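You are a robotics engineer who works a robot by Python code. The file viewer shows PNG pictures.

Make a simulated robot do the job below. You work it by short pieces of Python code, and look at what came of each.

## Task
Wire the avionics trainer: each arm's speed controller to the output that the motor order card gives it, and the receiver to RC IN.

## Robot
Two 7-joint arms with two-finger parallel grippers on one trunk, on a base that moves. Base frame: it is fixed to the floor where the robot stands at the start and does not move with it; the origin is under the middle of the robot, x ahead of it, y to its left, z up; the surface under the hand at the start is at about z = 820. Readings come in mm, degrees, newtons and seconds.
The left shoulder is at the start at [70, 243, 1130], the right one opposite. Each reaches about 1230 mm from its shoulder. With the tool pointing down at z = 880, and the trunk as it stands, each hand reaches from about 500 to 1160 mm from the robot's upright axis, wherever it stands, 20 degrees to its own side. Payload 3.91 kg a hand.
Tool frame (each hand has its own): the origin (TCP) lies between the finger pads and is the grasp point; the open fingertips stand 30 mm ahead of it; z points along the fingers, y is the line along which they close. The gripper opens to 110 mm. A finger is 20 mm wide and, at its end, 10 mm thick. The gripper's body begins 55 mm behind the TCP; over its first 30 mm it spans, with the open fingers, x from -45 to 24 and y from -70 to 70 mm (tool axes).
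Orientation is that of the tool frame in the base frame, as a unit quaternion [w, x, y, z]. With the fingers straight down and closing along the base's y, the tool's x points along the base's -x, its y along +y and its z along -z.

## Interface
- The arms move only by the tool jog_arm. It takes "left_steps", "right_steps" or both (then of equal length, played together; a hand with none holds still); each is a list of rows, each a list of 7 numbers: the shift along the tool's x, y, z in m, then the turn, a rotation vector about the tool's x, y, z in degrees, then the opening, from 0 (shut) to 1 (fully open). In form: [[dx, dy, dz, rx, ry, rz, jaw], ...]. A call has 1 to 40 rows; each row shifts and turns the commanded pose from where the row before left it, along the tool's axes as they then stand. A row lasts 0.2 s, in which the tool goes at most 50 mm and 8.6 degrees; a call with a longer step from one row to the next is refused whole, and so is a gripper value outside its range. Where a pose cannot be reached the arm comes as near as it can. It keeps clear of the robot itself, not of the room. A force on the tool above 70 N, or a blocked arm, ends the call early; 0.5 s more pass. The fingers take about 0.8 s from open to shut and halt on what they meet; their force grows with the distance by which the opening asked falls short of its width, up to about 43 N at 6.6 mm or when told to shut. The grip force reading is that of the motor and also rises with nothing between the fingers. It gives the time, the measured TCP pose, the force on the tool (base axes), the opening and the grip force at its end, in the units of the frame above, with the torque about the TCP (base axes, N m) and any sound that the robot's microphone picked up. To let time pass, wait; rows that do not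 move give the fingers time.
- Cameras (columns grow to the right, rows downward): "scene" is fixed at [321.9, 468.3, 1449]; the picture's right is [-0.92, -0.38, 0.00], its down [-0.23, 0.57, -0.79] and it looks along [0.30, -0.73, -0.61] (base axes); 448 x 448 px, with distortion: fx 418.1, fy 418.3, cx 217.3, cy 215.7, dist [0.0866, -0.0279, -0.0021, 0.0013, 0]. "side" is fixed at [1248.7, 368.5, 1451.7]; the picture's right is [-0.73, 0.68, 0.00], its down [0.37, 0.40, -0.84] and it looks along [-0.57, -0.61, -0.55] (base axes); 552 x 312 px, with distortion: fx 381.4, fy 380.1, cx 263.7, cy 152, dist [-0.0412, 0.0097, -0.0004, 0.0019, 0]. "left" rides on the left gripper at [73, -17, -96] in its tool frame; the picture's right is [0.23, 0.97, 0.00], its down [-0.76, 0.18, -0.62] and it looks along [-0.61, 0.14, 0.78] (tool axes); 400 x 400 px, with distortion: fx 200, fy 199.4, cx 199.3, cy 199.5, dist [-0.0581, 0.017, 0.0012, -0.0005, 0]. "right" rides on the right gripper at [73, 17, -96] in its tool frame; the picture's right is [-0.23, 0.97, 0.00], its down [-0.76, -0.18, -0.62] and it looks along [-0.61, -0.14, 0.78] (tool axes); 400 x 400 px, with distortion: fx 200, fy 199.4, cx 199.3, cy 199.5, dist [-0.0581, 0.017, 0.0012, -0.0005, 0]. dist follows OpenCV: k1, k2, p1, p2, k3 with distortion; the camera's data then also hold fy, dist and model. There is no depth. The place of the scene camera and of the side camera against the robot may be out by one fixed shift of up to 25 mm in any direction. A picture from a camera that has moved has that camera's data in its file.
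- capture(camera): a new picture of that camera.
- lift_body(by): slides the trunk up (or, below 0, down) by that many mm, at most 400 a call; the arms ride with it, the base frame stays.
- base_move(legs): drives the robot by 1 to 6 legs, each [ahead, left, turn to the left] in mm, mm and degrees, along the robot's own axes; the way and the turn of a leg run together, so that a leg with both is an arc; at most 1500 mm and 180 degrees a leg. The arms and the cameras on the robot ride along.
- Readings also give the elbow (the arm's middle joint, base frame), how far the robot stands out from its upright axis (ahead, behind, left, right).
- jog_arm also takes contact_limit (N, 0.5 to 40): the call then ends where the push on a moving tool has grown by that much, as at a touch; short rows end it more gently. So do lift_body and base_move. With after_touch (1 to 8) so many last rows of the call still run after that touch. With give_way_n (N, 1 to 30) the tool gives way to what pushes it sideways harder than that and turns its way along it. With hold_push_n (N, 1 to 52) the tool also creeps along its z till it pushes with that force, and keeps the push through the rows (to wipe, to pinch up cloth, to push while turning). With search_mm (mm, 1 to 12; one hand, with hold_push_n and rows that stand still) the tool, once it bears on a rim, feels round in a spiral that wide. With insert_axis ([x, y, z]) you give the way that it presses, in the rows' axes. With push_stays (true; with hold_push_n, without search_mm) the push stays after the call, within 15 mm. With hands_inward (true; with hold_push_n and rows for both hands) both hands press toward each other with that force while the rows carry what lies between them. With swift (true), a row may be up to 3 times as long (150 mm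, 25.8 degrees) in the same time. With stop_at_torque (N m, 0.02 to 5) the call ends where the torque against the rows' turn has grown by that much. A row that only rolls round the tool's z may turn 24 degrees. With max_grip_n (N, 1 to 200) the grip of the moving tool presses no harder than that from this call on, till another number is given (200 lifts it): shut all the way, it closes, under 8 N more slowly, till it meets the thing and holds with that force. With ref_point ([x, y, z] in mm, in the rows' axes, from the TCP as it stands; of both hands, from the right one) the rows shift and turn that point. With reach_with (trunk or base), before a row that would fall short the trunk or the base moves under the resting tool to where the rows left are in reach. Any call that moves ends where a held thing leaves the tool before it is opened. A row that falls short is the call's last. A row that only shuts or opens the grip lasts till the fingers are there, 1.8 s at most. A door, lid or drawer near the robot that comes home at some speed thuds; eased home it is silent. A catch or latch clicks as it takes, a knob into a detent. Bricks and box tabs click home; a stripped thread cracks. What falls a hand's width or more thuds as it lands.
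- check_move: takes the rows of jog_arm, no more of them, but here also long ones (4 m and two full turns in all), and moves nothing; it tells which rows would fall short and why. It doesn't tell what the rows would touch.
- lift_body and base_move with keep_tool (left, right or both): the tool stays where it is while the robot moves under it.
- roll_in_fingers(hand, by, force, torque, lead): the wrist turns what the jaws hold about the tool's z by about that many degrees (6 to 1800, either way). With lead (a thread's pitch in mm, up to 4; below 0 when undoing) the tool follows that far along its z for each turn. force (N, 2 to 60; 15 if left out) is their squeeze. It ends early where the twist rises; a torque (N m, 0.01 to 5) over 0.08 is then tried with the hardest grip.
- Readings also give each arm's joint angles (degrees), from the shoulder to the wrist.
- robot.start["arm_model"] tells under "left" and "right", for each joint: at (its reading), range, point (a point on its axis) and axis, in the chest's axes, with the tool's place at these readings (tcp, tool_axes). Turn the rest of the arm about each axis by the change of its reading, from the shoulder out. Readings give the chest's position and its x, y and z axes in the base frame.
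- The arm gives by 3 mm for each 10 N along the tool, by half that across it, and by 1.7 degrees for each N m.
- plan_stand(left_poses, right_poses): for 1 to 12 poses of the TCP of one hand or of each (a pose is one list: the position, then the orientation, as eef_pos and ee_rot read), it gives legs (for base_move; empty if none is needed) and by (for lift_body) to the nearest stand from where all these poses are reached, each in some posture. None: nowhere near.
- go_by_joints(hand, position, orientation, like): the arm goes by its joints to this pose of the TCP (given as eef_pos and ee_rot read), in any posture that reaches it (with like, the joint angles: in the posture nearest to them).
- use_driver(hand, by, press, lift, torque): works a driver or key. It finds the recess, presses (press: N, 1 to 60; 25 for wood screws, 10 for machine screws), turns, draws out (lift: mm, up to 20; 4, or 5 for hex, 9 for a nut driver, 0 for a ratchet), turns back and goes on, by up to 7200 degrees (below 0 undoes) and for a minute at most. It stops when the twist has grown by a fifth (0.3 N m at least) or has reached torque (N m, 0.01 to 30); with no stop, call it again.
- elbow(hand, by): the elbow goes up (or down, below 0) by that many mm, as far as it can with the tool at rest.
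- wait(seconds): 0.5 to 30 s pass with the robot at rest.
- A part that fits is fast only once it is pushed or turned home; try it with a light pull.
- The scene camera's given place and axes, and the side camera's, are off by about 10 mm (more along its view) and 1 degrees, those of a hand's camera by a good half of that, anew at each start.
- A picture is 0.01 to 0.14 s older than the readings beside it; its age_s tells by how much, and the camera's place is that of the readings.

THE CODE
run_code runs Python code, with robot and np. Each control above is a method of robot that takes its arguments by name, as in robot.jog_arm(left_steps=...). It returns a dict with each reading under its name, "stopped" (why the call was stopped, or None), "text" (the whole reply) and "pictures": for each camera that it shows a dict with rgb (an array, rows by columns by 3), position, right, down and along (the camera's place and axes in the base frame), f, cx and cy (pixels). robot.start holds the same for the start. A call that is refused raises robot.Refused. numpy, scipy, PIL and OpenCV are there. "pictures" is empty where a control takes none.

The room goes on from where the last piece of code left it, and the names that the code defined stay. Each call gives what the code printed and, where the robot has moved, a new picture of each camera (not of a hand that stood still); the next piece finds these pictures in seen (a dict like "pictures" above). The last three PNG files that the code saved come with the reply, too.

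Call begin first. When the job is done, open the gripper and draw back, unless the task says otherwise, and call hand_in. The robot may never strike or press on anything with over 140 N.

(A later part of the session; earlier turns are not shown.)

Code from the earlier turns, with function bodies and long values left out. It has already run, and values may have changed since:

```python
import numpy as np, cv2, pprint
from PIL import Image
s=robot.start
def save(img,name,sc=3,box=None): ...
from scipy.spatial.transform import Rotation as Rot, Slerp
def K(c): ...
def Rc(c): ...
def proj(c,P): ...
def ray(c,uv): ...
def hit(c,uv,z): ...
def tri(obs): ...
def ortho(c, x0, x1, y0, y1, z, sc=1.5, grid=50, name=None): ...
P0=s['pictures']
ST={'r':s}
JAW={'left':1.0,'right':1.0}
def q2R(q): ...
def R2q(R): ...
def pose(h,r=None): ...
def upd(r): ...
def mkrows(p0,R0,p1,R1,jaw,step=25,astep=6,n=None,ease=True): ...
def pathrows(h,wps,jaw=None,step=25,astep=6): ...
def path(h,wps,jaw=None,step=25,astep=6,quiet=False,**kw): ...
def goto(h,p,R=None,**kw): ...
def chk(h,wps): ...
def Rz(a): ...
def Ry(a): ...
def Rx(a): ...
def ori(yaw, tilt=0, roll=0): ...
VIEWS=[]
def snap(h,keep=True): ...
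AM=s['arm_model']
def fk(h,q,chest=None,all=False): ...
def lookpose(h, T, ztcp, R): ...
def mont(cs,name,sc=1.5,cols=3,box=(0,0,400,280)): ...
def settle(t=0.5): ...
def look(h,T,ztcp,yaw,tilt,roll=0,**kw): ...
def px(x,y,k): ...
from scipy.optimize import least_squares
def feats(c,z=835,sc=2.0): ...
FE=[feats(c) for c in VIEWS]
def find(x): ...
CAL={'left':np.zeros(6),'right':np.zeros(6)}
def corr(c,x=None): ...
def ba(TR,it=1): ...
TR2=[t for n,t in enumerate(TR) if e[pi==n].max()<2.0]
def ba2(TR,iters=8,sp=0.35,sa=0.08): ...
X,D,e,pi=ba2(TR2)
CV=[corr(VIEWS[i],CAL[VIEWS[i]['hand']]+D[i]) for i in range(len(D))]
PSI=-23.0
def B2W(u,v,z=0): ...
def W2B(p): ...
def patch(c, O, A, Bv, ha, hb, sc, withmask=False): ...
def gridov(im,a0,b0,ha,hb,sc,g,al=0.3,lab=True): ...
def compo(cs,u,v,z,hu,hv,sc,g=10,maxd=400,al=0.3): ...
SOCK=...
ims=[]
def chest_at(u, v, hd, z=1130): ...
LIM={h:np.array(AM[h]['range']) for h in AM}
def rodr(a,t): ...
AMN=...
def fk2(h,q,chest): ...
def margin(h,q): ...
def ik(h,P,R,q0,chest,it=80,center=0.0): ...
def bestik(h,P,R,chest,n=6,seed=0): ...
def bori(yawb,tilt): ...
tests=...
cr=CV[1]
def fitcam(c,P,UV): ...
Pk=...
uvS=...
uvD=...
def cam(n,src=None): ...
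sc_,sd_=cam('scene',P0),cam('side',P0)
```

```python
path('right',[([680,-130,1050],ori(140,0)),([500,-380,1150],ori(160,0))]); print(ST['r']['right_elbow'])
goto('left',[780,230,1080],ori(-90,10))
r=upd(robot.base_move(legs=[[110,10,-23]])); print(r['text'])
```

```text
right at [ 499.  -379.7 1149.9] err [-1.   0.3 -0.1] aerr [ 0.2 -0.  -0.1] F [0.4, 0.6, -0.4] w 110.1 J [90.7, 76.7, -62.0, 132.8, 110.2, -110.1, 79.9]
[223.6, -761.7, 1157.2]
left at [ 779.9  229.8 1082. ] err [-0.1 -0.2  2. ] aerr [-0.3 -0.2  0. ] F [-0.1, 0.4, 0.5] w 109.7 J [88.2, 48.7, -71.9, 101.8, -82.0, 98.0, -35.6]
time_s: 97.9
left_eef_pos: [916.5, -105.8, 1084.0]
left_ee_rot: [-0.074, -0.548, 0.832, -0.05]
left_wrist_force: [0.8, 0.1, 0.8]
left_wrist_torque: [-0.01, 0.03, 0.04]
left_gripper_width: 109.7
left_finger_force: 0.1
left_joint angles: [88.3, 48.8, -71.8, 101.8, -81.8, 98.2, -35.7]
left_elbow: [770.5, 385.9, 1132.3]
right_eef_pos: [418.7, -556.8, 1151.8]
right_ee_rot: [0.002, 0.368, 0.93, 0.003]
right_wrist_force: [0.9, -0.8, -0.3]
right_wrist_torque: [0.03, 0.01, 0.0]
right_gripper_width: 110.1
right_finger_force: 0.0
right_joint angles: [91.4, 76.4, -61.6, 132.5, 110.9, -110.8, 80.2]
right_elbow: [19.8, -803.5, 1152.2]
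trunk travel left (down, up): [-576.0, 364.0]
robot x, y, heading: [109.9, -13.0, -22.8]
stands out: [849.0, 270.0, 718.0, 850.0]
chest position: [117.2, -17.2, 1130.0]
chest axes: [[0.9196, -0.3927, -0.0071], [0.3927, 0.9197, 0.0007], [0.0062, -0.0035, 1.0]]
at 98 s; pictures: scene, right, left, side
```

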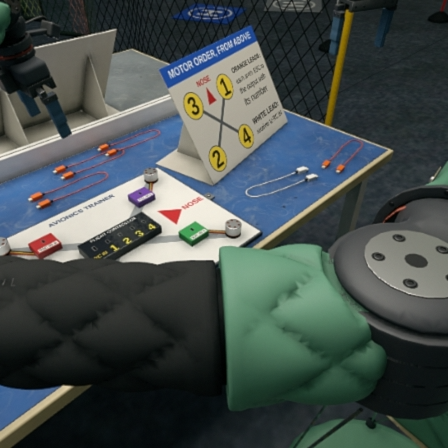

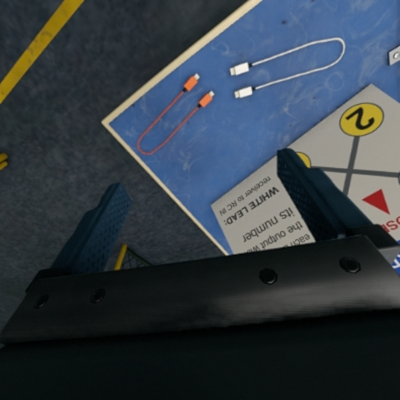

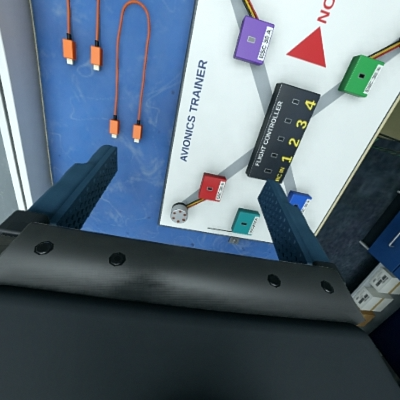

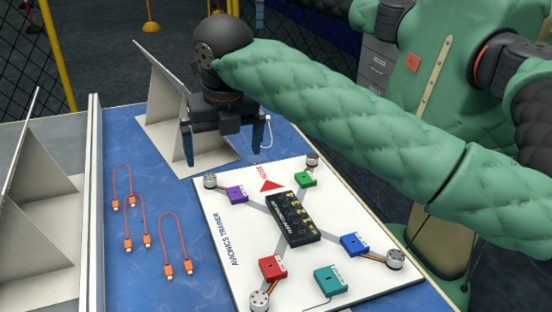

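```python
gm=np.array([e[pi==n].max()<0.8 for n in range(len(X))]) if len(e)==len(pi) else None
MAPX=[];MAPD=[];MAPA=[]
for n,t in enumerate(TR2):
    if gm[n] and 828<X[n,2]<862:
        for i,k in t: MAPX.append(X[n]);MAPD.append(FE[i]['de'][k]);MAPA.append(FE[i]['ang'][k])
MAPX=np.array(MAPX);MAPD=np.array(MAPD);MAPA=np.array(MAPA); print(len(MAPX))
def reloc(c,rad=12,verbose=True):
    c=corr(c); f=feats(c)
    if len(f['W'])<5: return c,None
    uvm=proj(c,MAPX)
    D_=np.linalg.norm(f['uv'][:,None]-uvm[None],axis=2)
    dd=np.sqrt(np.maximum(0,(f['de']**2).sum(1)[:,None]+(MAPD**2).sum(1)[None]-2*f['de']@MAPD.T))
    dd[(D_>rad)|(np.abs((f['ang'][:,None]-MAPA[None]+180)%360-180)>20)]=1e4
    j=dd.argmin(1); ok=dd.min(1)<150
    if ok.sum()<6: print('reloc: few',ok.sum()); return c,None
    P=MAPX[j[ok]];UV=f['uv'][ok]
    def res(x): return np.r_[(proj(corr(c,x),P)-UV).ravel()/0.3,x[:3]/5,x[3:]/0.15]
    so=least_squares(res,np.zeros(6),loss='soft_l1'); so=least_squares(res,so.x,loss='cauchy')
    c2=corr(c,so.x); er=np.linalg.norm(so.fun[:-6].reshape(-1,2),axis=1)*0.3
    Pm=P.mean(0); off=(Pm-(c['position']+Rc(c).T@Rc(c2)@(Pm-c2['position'])))
    if verbose: print('reloc n',ok.sum(),'med',round(np.median(er),2),'true minus read (board axes)',np.round(W2B(off),2),'rot',np.round(so.x[3:],2))
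    return c2,off
settle()
c=snap('left',False); reloc(c)
def bp(u,v,z): return B2W(u,v,z)
chk('left',[(bp(900,300,1000),bori(0,10)),(bp(930,290,980),bori(60,20)),(bp(977,262,930),bori(90,55)),(bp(977,262,846),bori(90,55))]);
```

```text
3682
reloc n 97 med 0.17 true minus read (board axes) [-0.72 -1.79  0.08] rot [ 0.03 -0.01  0.03]
every row is in reach
at 98 s; pictures: scene, side
```

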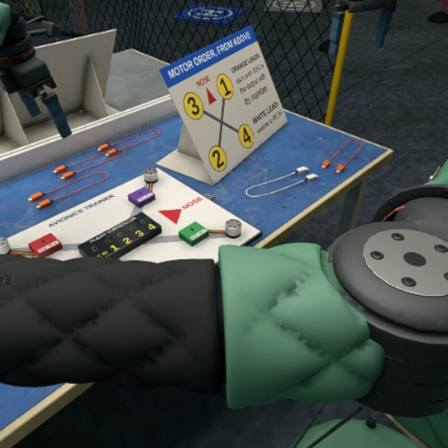

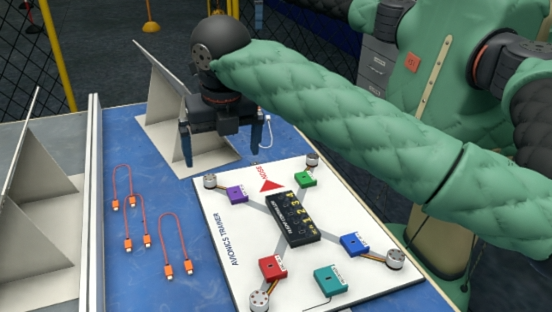

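```python
def info(h='left'):
    r=ST['r']; p,R=pose(h); z=W2B(R[:,2]); 
    print(h,'uvz',np.round(W2B(p),1),'elbow',np.round(W2B(r[h+'_elbow'])),'J',r[h+'_joint angles'],'F',np.round(W2B(r[h+'_wrist_force']),1),'w',r[h+'_gripper_width'],'g',r[h+'_finger_force'])
path('left',[(bp(900,300,1000),bori(0,10)),(bp(930,290,980),bori(60,20))],jaw=0.25); info()
path('left',[(bp(977,262,930),bori(90,55))]); settle(); info()
c=snap('left',False); reloc(c); save(c['rgb'],'a.png')
```

```text
left at [969.4 -95.5 980.7] err [0.  0.9 0.7] aerr [ 0.3 -0.2  0.1] F [-0.3, 0.4, 0.2] w 27.3 J [87.7, 45.2, -82.8, 102.0, -109.4, 104.3, 113.5]
left uvz [929.7 290.9 980.7] elbow [ 585.  629. 1114.] J [87.7, 45.2, -82.8, 102.0, -109.4, 104.3, 113.5] F [-0.4  0.3  0.2] w 27.3 g 0.0
left at [1000.8 -141.4  931.5] err [-0.9 -0.8  1.5] aerr [-0.3  0.1 -0.1] F [-0.5, -0.2, 0.3] w 27.3 J [105.3, 23.9, -122.7, 86.2, -103.5, 111.2, 145.7]
left uvz [976.5 260.4 931.6] elbow [ 673.  463. 1245.] J [105.3, 23.8, -122.6, 86.1, -103.5, 111.2, 145.6] F [ 0.8 -0.5 -0.5] w 27.3 g 0.1
reloc n 8 med 0.17 true minus read (board axes) [-0.54  1.08  0.64] rot [-0.01 -0.01 -0.  ]
at 108 s; pictures: scene, left, side, a.png
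```

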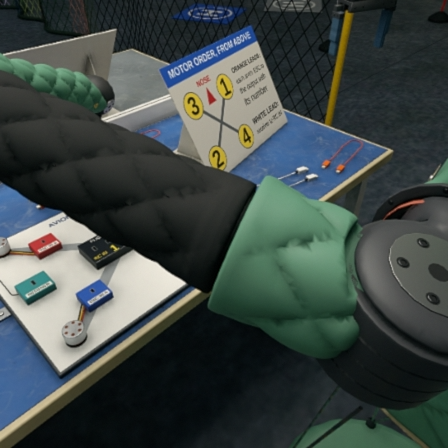

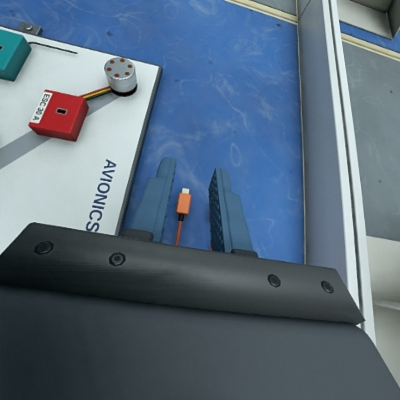

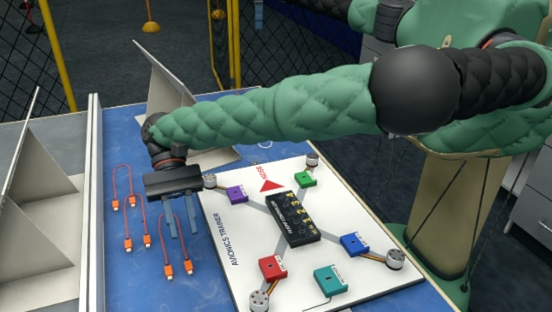

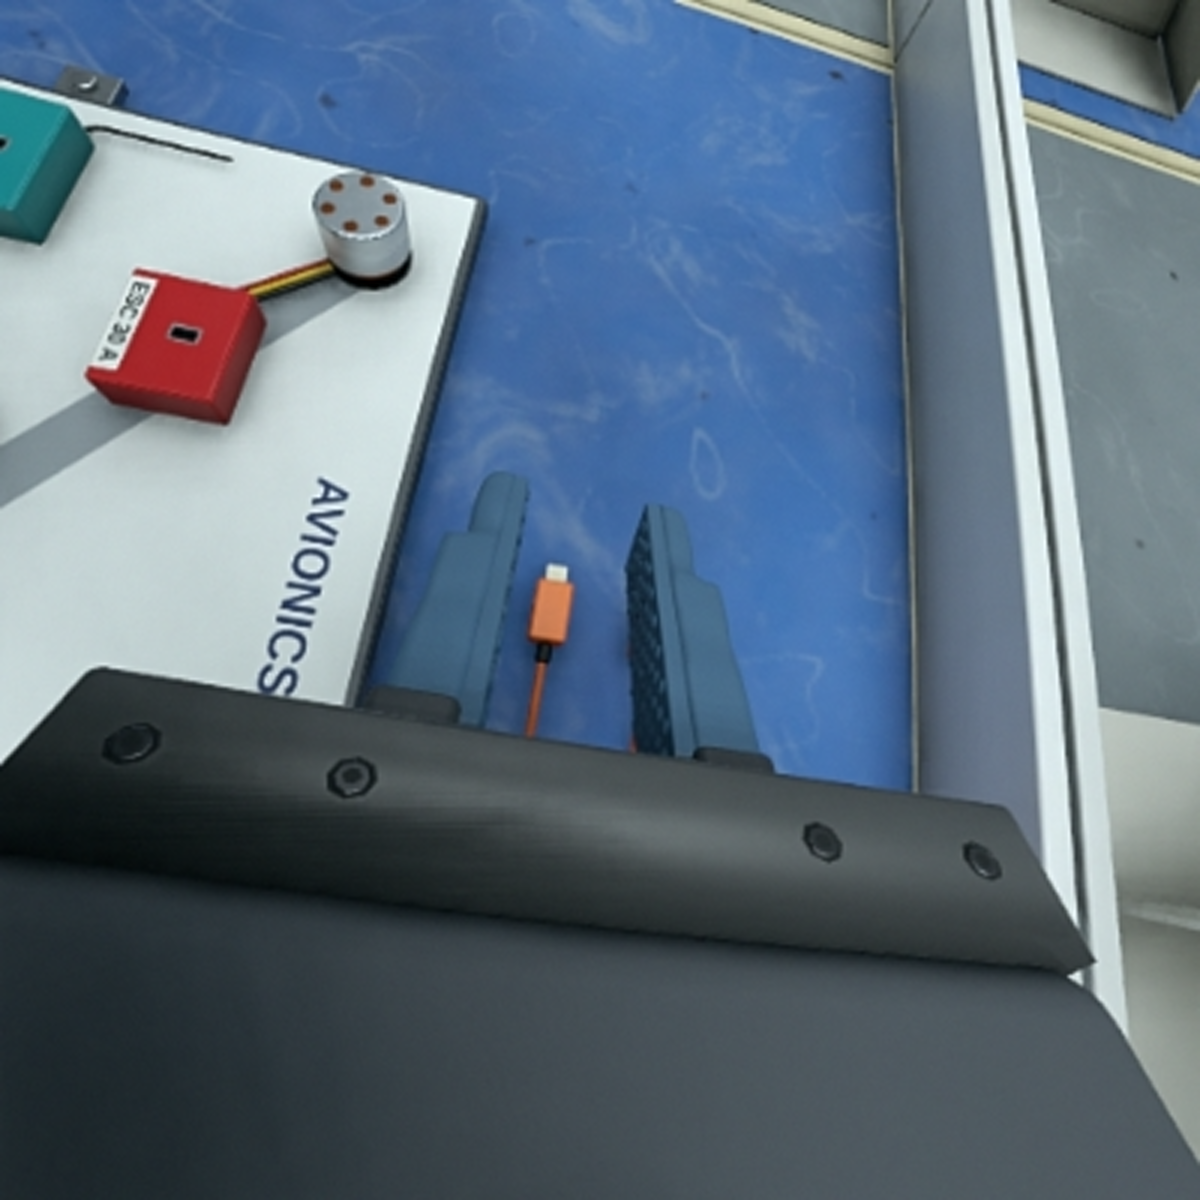

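```python
c1=c
goto('left',bp(977,262,875),bori(90,55)); settle(); info()
c2=snap('left',False)
def boxpts(a0,a1,w,t): return np.array([[a,b,h] for a in(a0,a1) for b in(-w/2,w/2) for h in(-t/2,t/2)])
# plug frame: x toward tip, y wide, z thin, origin at the body's front face centre
DIM=dict(L=24,W=13.5,T=10,tl=7.5,tw=8,tt=4)
def orange(img):
    f=img.astype(np.float32); return (f[...,0]-f[...,2])/(f[...,0]+f[...,2]+20)
def sdf_poly(uv,gx,gy):
    hull=cv2.convexHull(uv.astype(np.float32),returnPoints=False).ravel(); H=uv[hull]; cen=H.mean(0); d=np.full(gx.shape,-1e9)
    for i in range(len(H)):
        a,b=H[i],H[(i+1)%len(H)]; n=np.array([b[1]-a[1],a[0]-b[0]]); L=np.linalg.norm(n)
        if L<1e-6: continue
        n/=L
        if n@(cen-a)>0: n=-n
        d=np.maximum(d,(gx-a[0])*n[0]+(gy-a[1])*n[1])
    return d
def drawplug(c,P,R,dim=None,half=40,k=8,ctr=None,extra=None):
    dim=dim or DIM
    u0=proj(c,P-R[:,0]*8)[0] if ctr is None else np.array(ctr); x0,y0=int(u0[0])-half,int(u0[1])-half
    pad=cv2.copyMakeBorder(c['rgb'],200,200,200,200,cv2.BORDER_CONSTANT)
    im=cv2.resize(pad[y0+200:y0+200+2*half,x0+200:x0+200+2*half],None,fx=k,fy=k,interpolation=cv2.INTER_CUBIC)
    raw=im.copy()
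    def T(uv): return tuple(np.round(((uv-[x0,y0])+0.5)*k-0.5).astype(int).tolist())
    for B,col in((boxpts(-dim['L'],0,dim['W'],dim['T']),(0,255,0)),(boxpts(0,dim['tl'],dim['tw'],dim['tt']),(255,0,255))):
        uv=proj(c,B@R.T+P)
        for i in range(8):
            for j in range(i):
                if bin(i^j).count('1')==1: cv2.line(im,T(uv[i]),T(uv[j]),col,1,cv2.LINE_AA)
    for poly in (extra or []):
        uv=proj(c,poly)
        for i in range(len(uv)): cv2.line(im,T(uv[i]),T(uv[i-1]),(0,255,255),1,cv2.LINE_AA)
    return im,raw
def flatR(yawb): return Rz(yawb+PSI)
def sv(ims,name): Image.fromarray(np.hstack(ims)).save(name)
ZT=819.2
P=bp(977.5,296.3,ZT+5)
sv([drawplug(cc,P,flatR(90),half=30)[0] for cc in (CV[19],CV[20],corr(c2))],'a.png')
print(W2B(hit(CV[23],px(343,835-616,2.2),827)),W2B(hit(CV[23],px(375,935-616,2.2),827)))
# fit dims on the near orange plug D1 from three views
def fitdims(views,p0):
    data=[]
    for c in views:
        u0=proj(c,bp(p0[0],p0[1],p0[3])-flatR(p0[2])[:,0]*12)[0].astype(int); gy,gx=np.mgrid[u0[1]-26:u0[1]+26,u0[0]-26:u0[0]+26]
        o=orange(c['rgb'])[gy,gx]; data.append((c,gx,gy,np.clip((o-0.0)/0.25,0,1)))
    def res(x):
        out=[]
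        for c,gx,gy,o in data:
            d=sdf_poly(proj(c,boxpts(-x[4],0,x[5],x[6])@flatR(x[2]).T+bp(x[0],x[1],x[3])),gx,gy)
            out.append((1/(1+np.exp(np.clip(d/0.35,-30,30)))-o).ravel())
        return np.concatenate(out)
    return least_squares(res,np.r_[p0,24,13.5,10],diff_step=None,x_scale=1).x
pD=W2B(hit(CV[23],px(343,835-616,2.2),827))
x=fitdims([CV[21],CV[22],CV[23]],[pD[0],pD[1],102,824]); print(np.round(x,2))
x2=fitdims([CV[19],CV[20],corr(c1),corr(c2)],[977.5,296.3,90,824]); print(np.round(x2,2))
sv([drawplug(cc,bp(x[0],x[1],x[3]),flatR(x[2]),dict(DIM,L=x[4],W=x[5],T=x[6]),half=30)[0] for cc in (CV[21],CV[22],CV[23])],'b.png')
```

```text
left at [1003.1 -141.   874.4] err [ 1.4 -0.4 -0.6] aerr [ 0.1 -0.2  0. ] F [-1.1, 0.5, -0.7] w 27.3 J [102.0, 22.7, -124.4, 84.5, -104.8, 108.6, 147.6]
left uvz [978.7 262.1 874.2] elbow [ 683.  451. 1215.] J [102.0, 22.7, -124.4, 84.4, -104.9, 108.6, 147.6] F [ 0.9 -0.5  0.3] w 27.3 g 0.3
[ 574.21821922 -334.14978205  827.        ] [ 610.82490192 -326.0512948   827.        ]
[ 572.33 -334.32  100.53  825.16   23.91   13.24   11.24]
[977.93 295.92  90.06 827.02  24.09  13.68   7.26]
at 110 s; pictures: scene, left, side, a.png, b.png
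```

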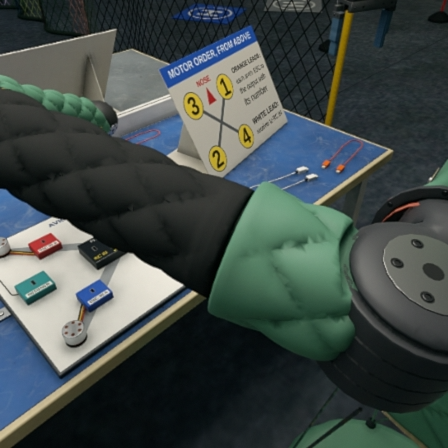

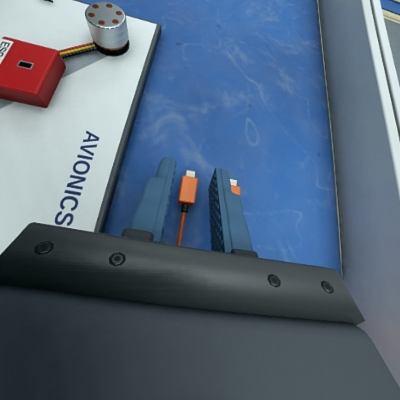

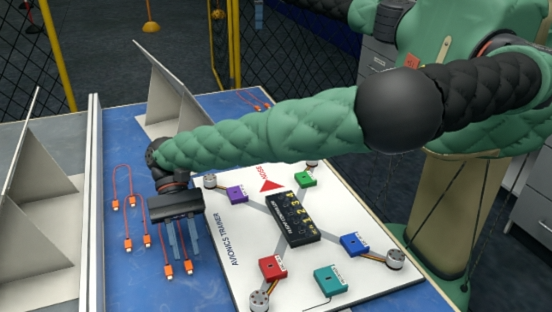

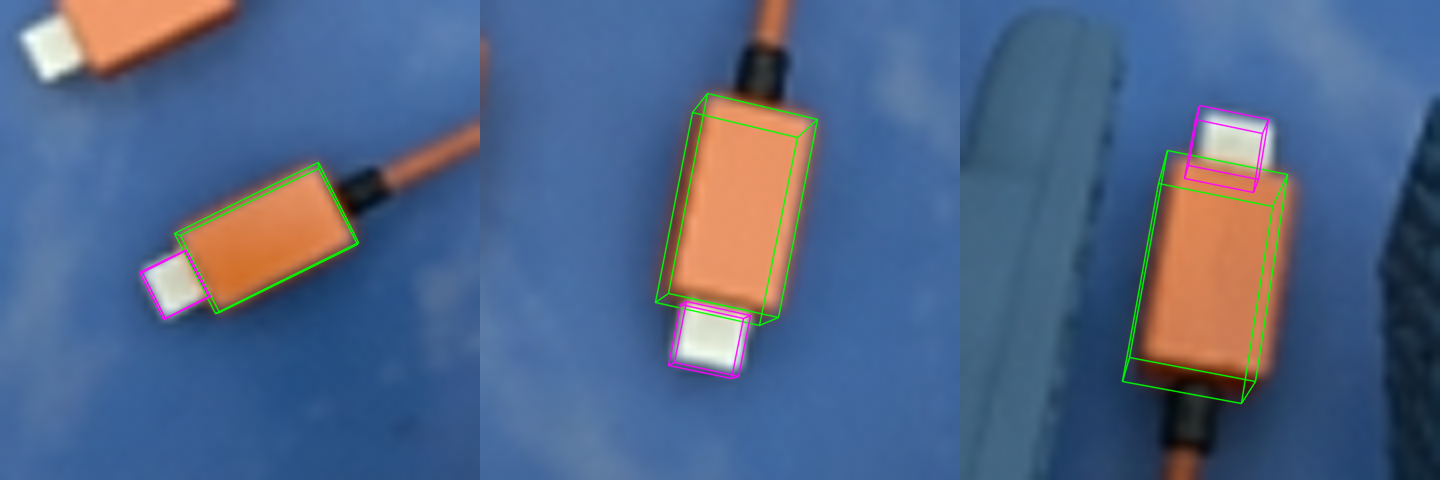

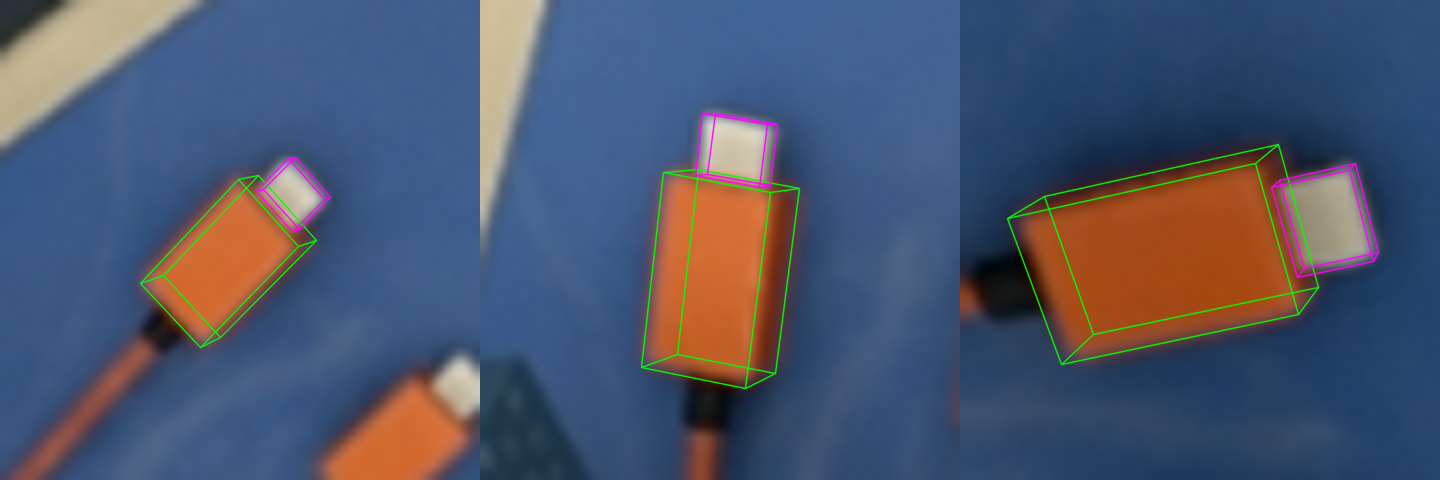

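```python
DIM=dict(L=24,W=13.2,T=11.5,tl=7.5,tw=8,tt=4)
ZP=825.2
def fitflat(c,u,v,yaw,z=ZP,chan=orange,lo=0.0,hi=0.25,dim=None,fitz=False):
    dim=dim or DIM
    B=boxpts(-dim['L'],0,dim['W'],dim['T']); x=np.array([u,v,yaw],float)
    O=np.clip((chan(c['rgb'])-lo)/(hi-lo),0,1)
    for it in range(3):
        uv=proj(c,B@flatR(x[2]).T+bp(x[0],x[1],z)); lo_=np.maximum(uv.min(0).astype(int)-8,0); hi_=np.minimum(uv.max(0).astype(int)+9,400)
        gy,gx=np.mgrid[lo_[1]:hi_[1],lo_[0]:hi_[0]]; o=O[gy,gx]; sg=[1.5,0.7,0.35][it]
        def res(x):
            d=sdf_poly(proj(c,B@flatR(x[2]).T+bp(x[0],x[1],z)),gx,gy)
            return (1/(1+np.exp(np.clip(d/sg,-30,30)))-o).ravel()
        x=least_squares(res,x).x
    return x
def fine(h,p,R,tol=0.5,n=3,**kw):
    for i in range(n):
        goto(h,p,R,quiet=True,**kw); settle()
        pp,RR=pose(h); ea=np.degrees(Rot.from_matrix(RR@R.T).magnitude())
        if np.linalg.norm(pp-p)<tol and ea<0.3: break
    print('fine err',np.round(W2B(pp-p),1),round(ea,2))
x=fitflat(corr(c2),977.5,296,90); print(x)
TH=55
def graspp(u,v,yaw,th=TH,back=14.5,lift=1.0,zt=ZT):
    R=bori(yaw,th); corner=bp(u,v,zt+lift)-flatR(yaw)[:,0]*back
    return corner-R@np.array([-10,0,30.]),R
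p,R=graspp(x[0],x[1],90,lift=8); print(W2B(p))
fine('left',p,R)
c3=snap('left',False); x=fitflat(corr(c3),*x); print(x)
im=drawplug(corr(c3),bp(x[0],x[1],ZP),flatR(x[2]),half=45)
sv(im,'a.png')
r=goto('left',p+[0,0,-13],R,step=1.0,contact_limit=3); info()
print('corner z',(pose('left')[0]+pose('left')[1]@np.array([-10,0,30.]))[2])
settle(); info()
```

```text
[978.20013363 296.3984747   90.90694904]
[978.20013363 263.05967774 852.59881353]
fine err [-1.6 -1.2 -0.2] 0.25
[978.25013592 296.59997614  90.94068639]
STOPPED: stopped in row 10 (left hand): the force on the tool changed by as much as was asked; the commanded pose now lies on the row's line, as far along as the tool got
left at [1003.1 -141.   845.2] err [-0.1 -0.9  5.6] aerr [-0.3  0.2  0.1] F [-1.2, 1.1, 1.5] w 27.0 J [100.0, 22.4, -124.5, 83.4, -105.6, 107.4, 148.2]
left uvz [978.5 262.2 845.2] elbow [ 687.  448. 1194.] J [100.0, 22.4, -124.5, 83.4, -105.6, 107.4, 148.2] F [-1.5  0.5  1.5] w 27.0 g 0.0
corner z 819.66819014953
left uvz [978.5 262.2 845.2] elbow [ 687.  448. 1194.] J [100.0, 22.4, -124.5, 83.4, -105.6, 107.4, 148.2] F [-0.9  1.   0.8] w 27.0 g 0.2
at 117 s; pictures: scene, left, side, a.png
```

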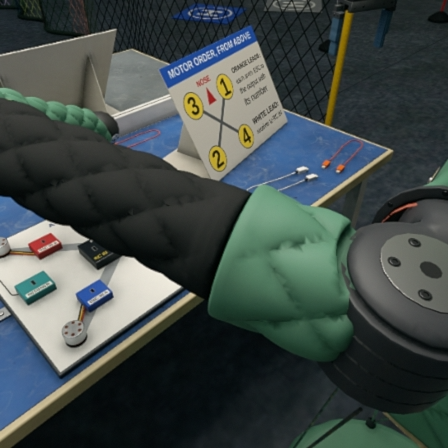

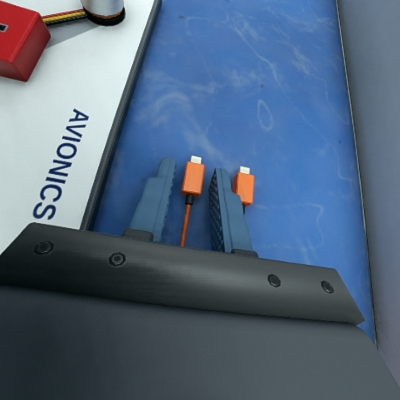

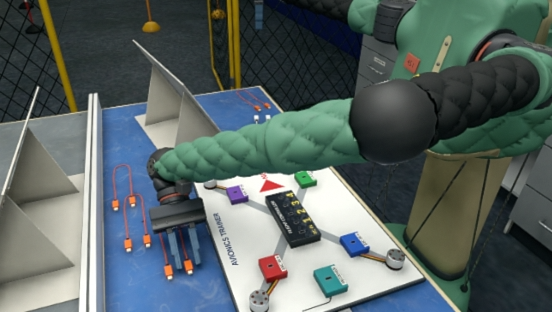

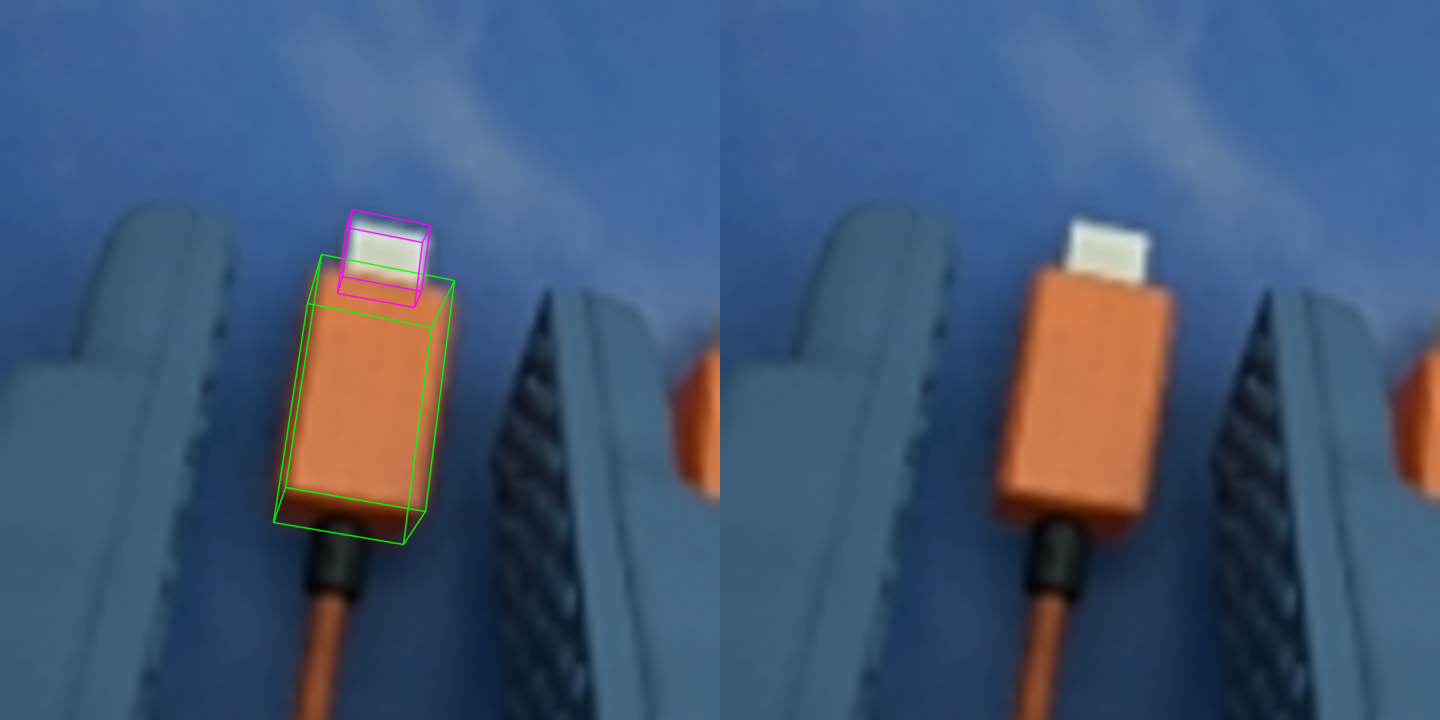

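```python
def rel(h,dw,jaw=None,n=1,still=0,**kw):
    # shift given in board axes
    if jaw is not None: JAW[h]=jaw
    p,R=pose(h); d=R.T@B2W(*dw)/1000/n
    rows=[[*map(float,d),0,0,0,JAW[h]]]*n+[[0,0,0,0,0,0,JAW[h]]]*still
    return upd(robot.jog_arm(**{h+'_steps':rows},**kw))
def grip(h,jaw,n=2,**kw):
    JAW[h]=jaw; return upd(robot.jog_arm(**{h+'_steps':[[0,0,0,0,0,0,jaw]]*n},**kw))
c4=snap('left',False)
rel('left',(0,0,1.0),still=2); info()
grip('left',0.16); info()
r=grip('left',0.0,3); info(); settle(); info()
c5=snap('left',False)
x=fitdims([corr(c3),corr(c4),CV[19],CV[20]],[978.2,296.5,90,825]); print(np.round(x,2))
sv(drawplug(corr(c5),bp(x[0],x[1],x[3]),flatR(x[2]),dict(DIM,L=x[4],W=x[5],T=x[6]),half=45),'a.png')
```

```text
left uvz [977.1 261.4 845.4] elbow [ 686.  451. 1196.] J [100.1, 22.4, -124.4, 83.7, -105.5, 107.4, 148.3] F [ 1.  -0.5 -0.3] w 26.8 g 0.1
left uvz [977.4 261.3 845.1] elbow [ 686.  451. 1196.] J [100.0, 22.4, -124.5, 83.6, -105.5, 107.4, 148.2] F [-0.4 -0.5 -0.1] w 17.7 g 0.0
left uvz [977.4 261.6 845.7] elbow [ 686.  451. 1196.] J [100.1, 22.4, -124.5, 83.6, -105.5, 107.5, 148.1] F [-0.7  0.   1.4] w 12.9 g 43.1
left uvz [977.4 261.6 845.7] elbow [ 686.  451. 1196.] J [100.1, 22.4, -124.5, 83.6, -105.5, 107.5, 148.1] F [-1.3  0.5  1.1] w 12.9 g 42.6
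[978.14 296.1   90.01 828.71  23.61  13.68   7.73]
at 120 s; pictures: scene, left, side, a.png
```

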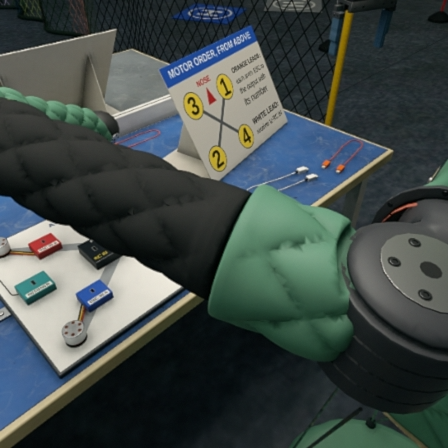

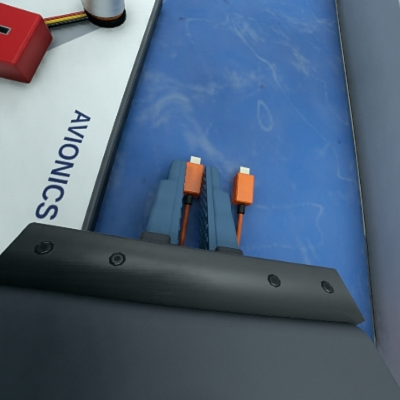

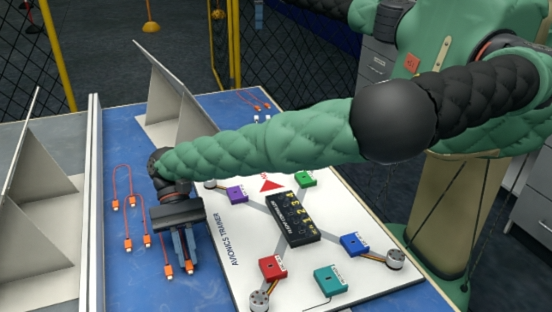

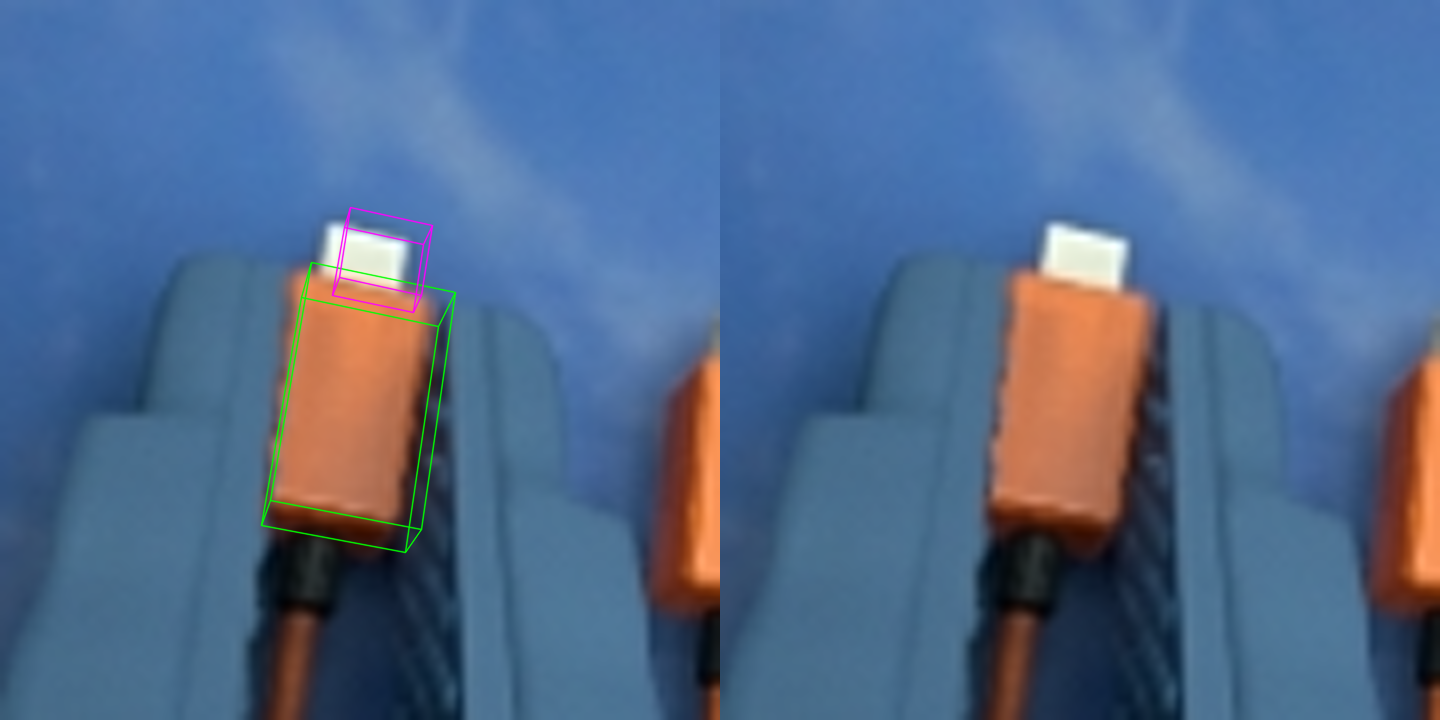

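```python
HOLD={}
def sethold(h,P,Rp):
    p,R=pose(h); t=R.T@(P-p); t[1]=0
    Rt=R.T@Rp; a=Rt[:,0].copy(); a[1]=0; a/=np.linalg.norm(a); y=np.array([0,np.sign(Rt[1,1]),0.])
    HOLD[h]=(t,np.stack([a,y,np.cross(a,y)],1)); print('hold',np.round(t,1),'angle',round(np.degrees(np.arctan2(a[0],a[2])),1))
def held(h):
    p,R=pose(h); t,Rt=HOLD[h]; return p+R@t,R@Rt
DIM=dict(L=24,W=13.2,T=11,tl=7.5,tw=8,tt=4); ZT=820; ZP=825.8
sethold('left',bp(977.4,296.1,826),flatR(90))
goto('left',bp(970,255,900),bori(90,55),step=10)
c=snap('left',False); P,Rp=held('left'); ims=[drawplug(corr(c),P,Rp,half=35)[0]]
goto('left',bp(920,200,940),bori(90,-35),step=10,astep=4); settle(); info()
c=snap('left',False); P,Rp=held('left'); ims.append(drawplug(corr(c),P,Rp,half=35)[0]); sv(ims,'a.png')
def fixed(n,name,k=3,box=None):
    c=dict(robot.capture(camera=n)['pictures'][n]); c['hand']=n; 
    if name: save(c['rgb'],name,k,box)
    return corr(c)
fixed('side','b.png',4,(80,90,440,312));
```

```text
hold [ 3.9  0.  39.5] angle 35.4
left at [ 993.7 -143.2  901.3] err [1.2 1.1 1.3] aerr [-0.1 -0.2  0.4] F [1.1, 1.0, 0.1] w 12.9 J [103.5, 23.3, -123.0, 86.0, -104.0, 110.8, 147.8]
left at [ 923.7 -175.7  939.3] err [-1.3 -0.3 -0.7] aerr [ 0.2  0.1 -0.1] F [1.0, -0.1, -1.5] w 12.9 J [86.5, 49.6, -88.0, 98.3, -67.6, 64.1, 132.7]
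left uvz [919.  199.7 939.1] elbow [ 555.  659. 1108.] J [86.4, 49.6, -88.0, 98.3, -67.5, 64.1, 132.7] F [-0.7  0.2 -0.6] w 12.9 g 42.8
at 128 s; pictures: scene, left, side, a.png, b.png
```

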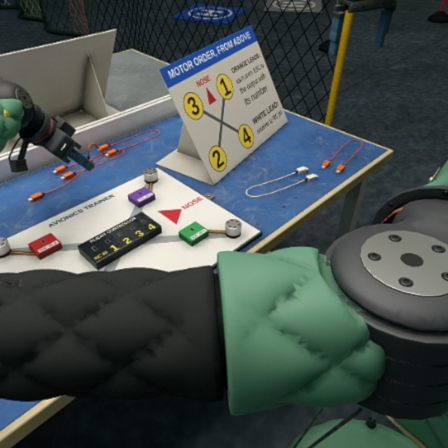

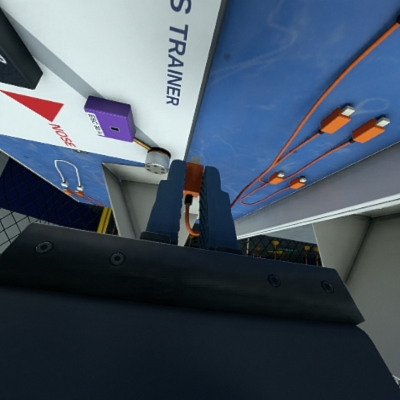

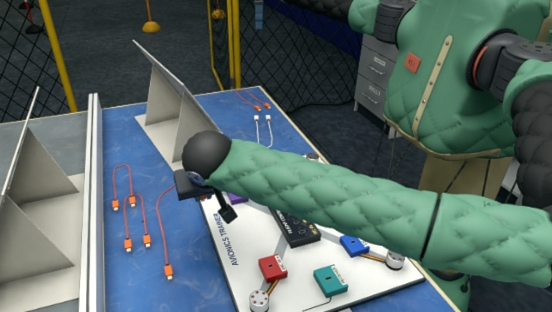

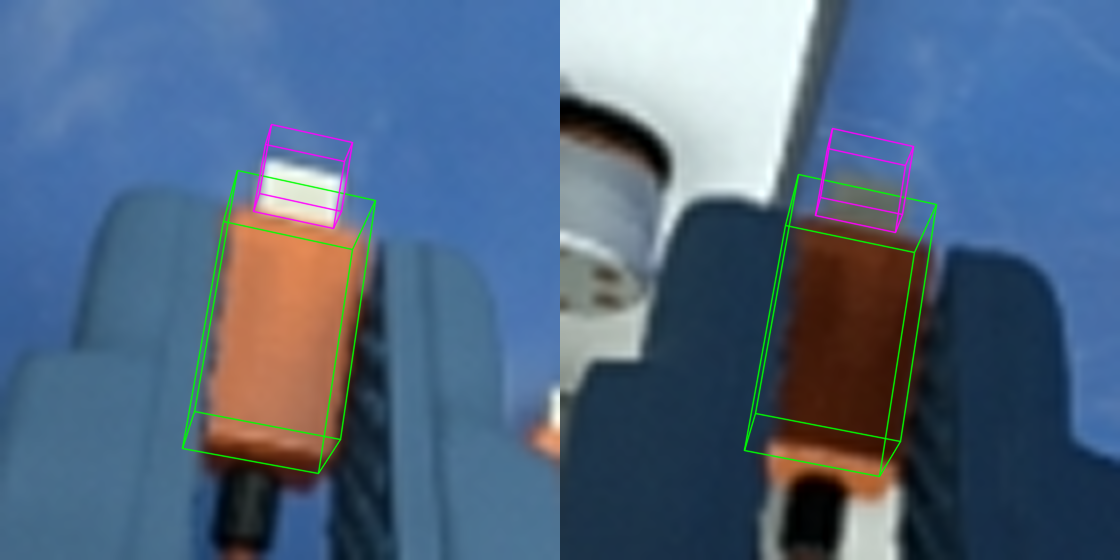

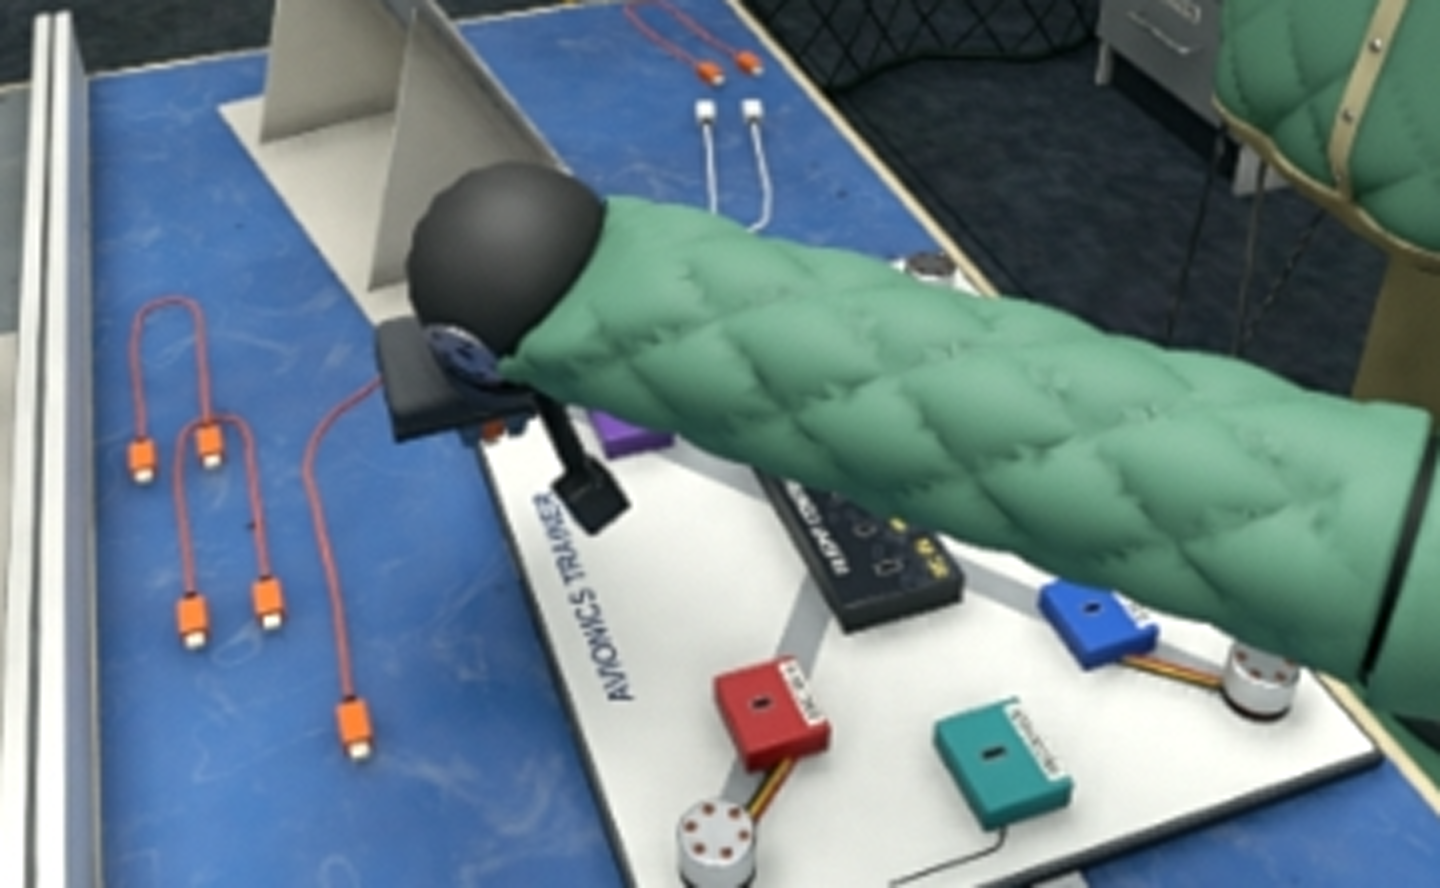

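```python
CT={}
for h in('left','right'):
    vs=[v for v in VIEWS if v['hand']==h]
    M=np.mean([Rc(v)@v['R'] for v in vs],0); u_,_,vt=np.linalg.svd(M); M=u_@vt
    pos=np.array([v['R'].T@(v['position']-v['tcp']) for v in vs]); print(h,np.round(M,4),pos.mean(0),pos.std(0))
    CT[h]=(pos.mean(0),M)
def toolcam(c):
    c2=dict(c); pos,M=CT[c['hand']]; c2['position']=pos; c2['right'],c2['down'],c2['along']=M; return corr(c2)
def plugpose(h,P,side):
    # tool pose that puts the plug's front face at P, tip down; side=+1 leans toward +v, -1 toward -v
    t,Rt=HOLD[h]
    Rp=np.stack([np.array([0,0,-1.]),B2W(-side,0)*1,np.zeros(3)],1); 
    best=None
    for sg in(1,-1):
        y=B2W(sg,0); Rp=np.stack([np.array([0,0,-1.]),y,np.cross([0,0,-1.],y)],1); R=Rp@Rt.T
        if W2B(R[:,2])[1]*side<0: best=R
    return P-best@t,best
p,R=plugpose('left',bp(*SOCK['purple'])+[0,0,22],1); print(W2B(p))
goto('left',p+[0,0,25],R,step=10); goto('left',p,R,step=8); settle(); info()
cL=snap('left',False)
wps=[(bp(600,-50,1080),bori(120,10)),(bp(650,60,1000),bori(60,40)),(bp(715,90,935),bori(10,72))]
chk('right',wps)
fixed('side','b.png',4,(80,90,440,312));
```

```text
left [[ 2.270e-01  9.739e-01 -8.000e-04]
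 [-7.616e-01  1.770e-01 -6.234e-01]
 [-6.070e-01  1.421e-01  7.819e-01]] [ 72.01226351 -16.88808853 -96.38257049] [0.7870737  0.85858749 0.95069375]
right [[-2.271e-01  9.739e-01 -2.000e-04]
 [-7.618e-01 -1.778e-01 -6.230e-01]
 [-6.068e-01 -1.413e-01  7.822e-01]] [ 73.42499084  16.2671287  -95.29468218] [0.65742384 0.99779135 0.70213928]
[829.4        136.09992883 905.70970493]
left at [ 816.9 -197.9  930.8] err [0.3 0.9 0.1] aerr [ 0.2 -0.1 -0. ] F [0.4, -0.6, -0.1] w 12.9 J [86.7, 50.6, -90.2, 111.7, -74.1, 57.7, 145.2]
left at [ 817.1 -199.   906.6] err [ 0.5 -0.2  0.9] aerr [ 0.2 -0.1 -0. ] F [-0.2, -0.7, -0.1] w 12.9 J [85.7, 50.4, -91.6, 111.3, -75.1, 56.0, 144.5]
left uvz [829.9 136.2 906.9] elbow [ 550.  665. 1104.] J [85.7, 50.4, -91.6, 111.3, -75.1, 56.0, 144.5] F [0.3 0.1 0.1] w 12.9 g 42.9
right hand would fall short: row 10, 11, 12, 13, 14, 15 (row 10: joint 3, 7 at its end (1 is at the shoulder); short by 7.0 mm and 4.0 degrees; another posture of the arm reaches the last pose; with reach_with the robot looks for a place from which the rows are in reach)
at 132 s; pictures: scene, left, side, b.png
```

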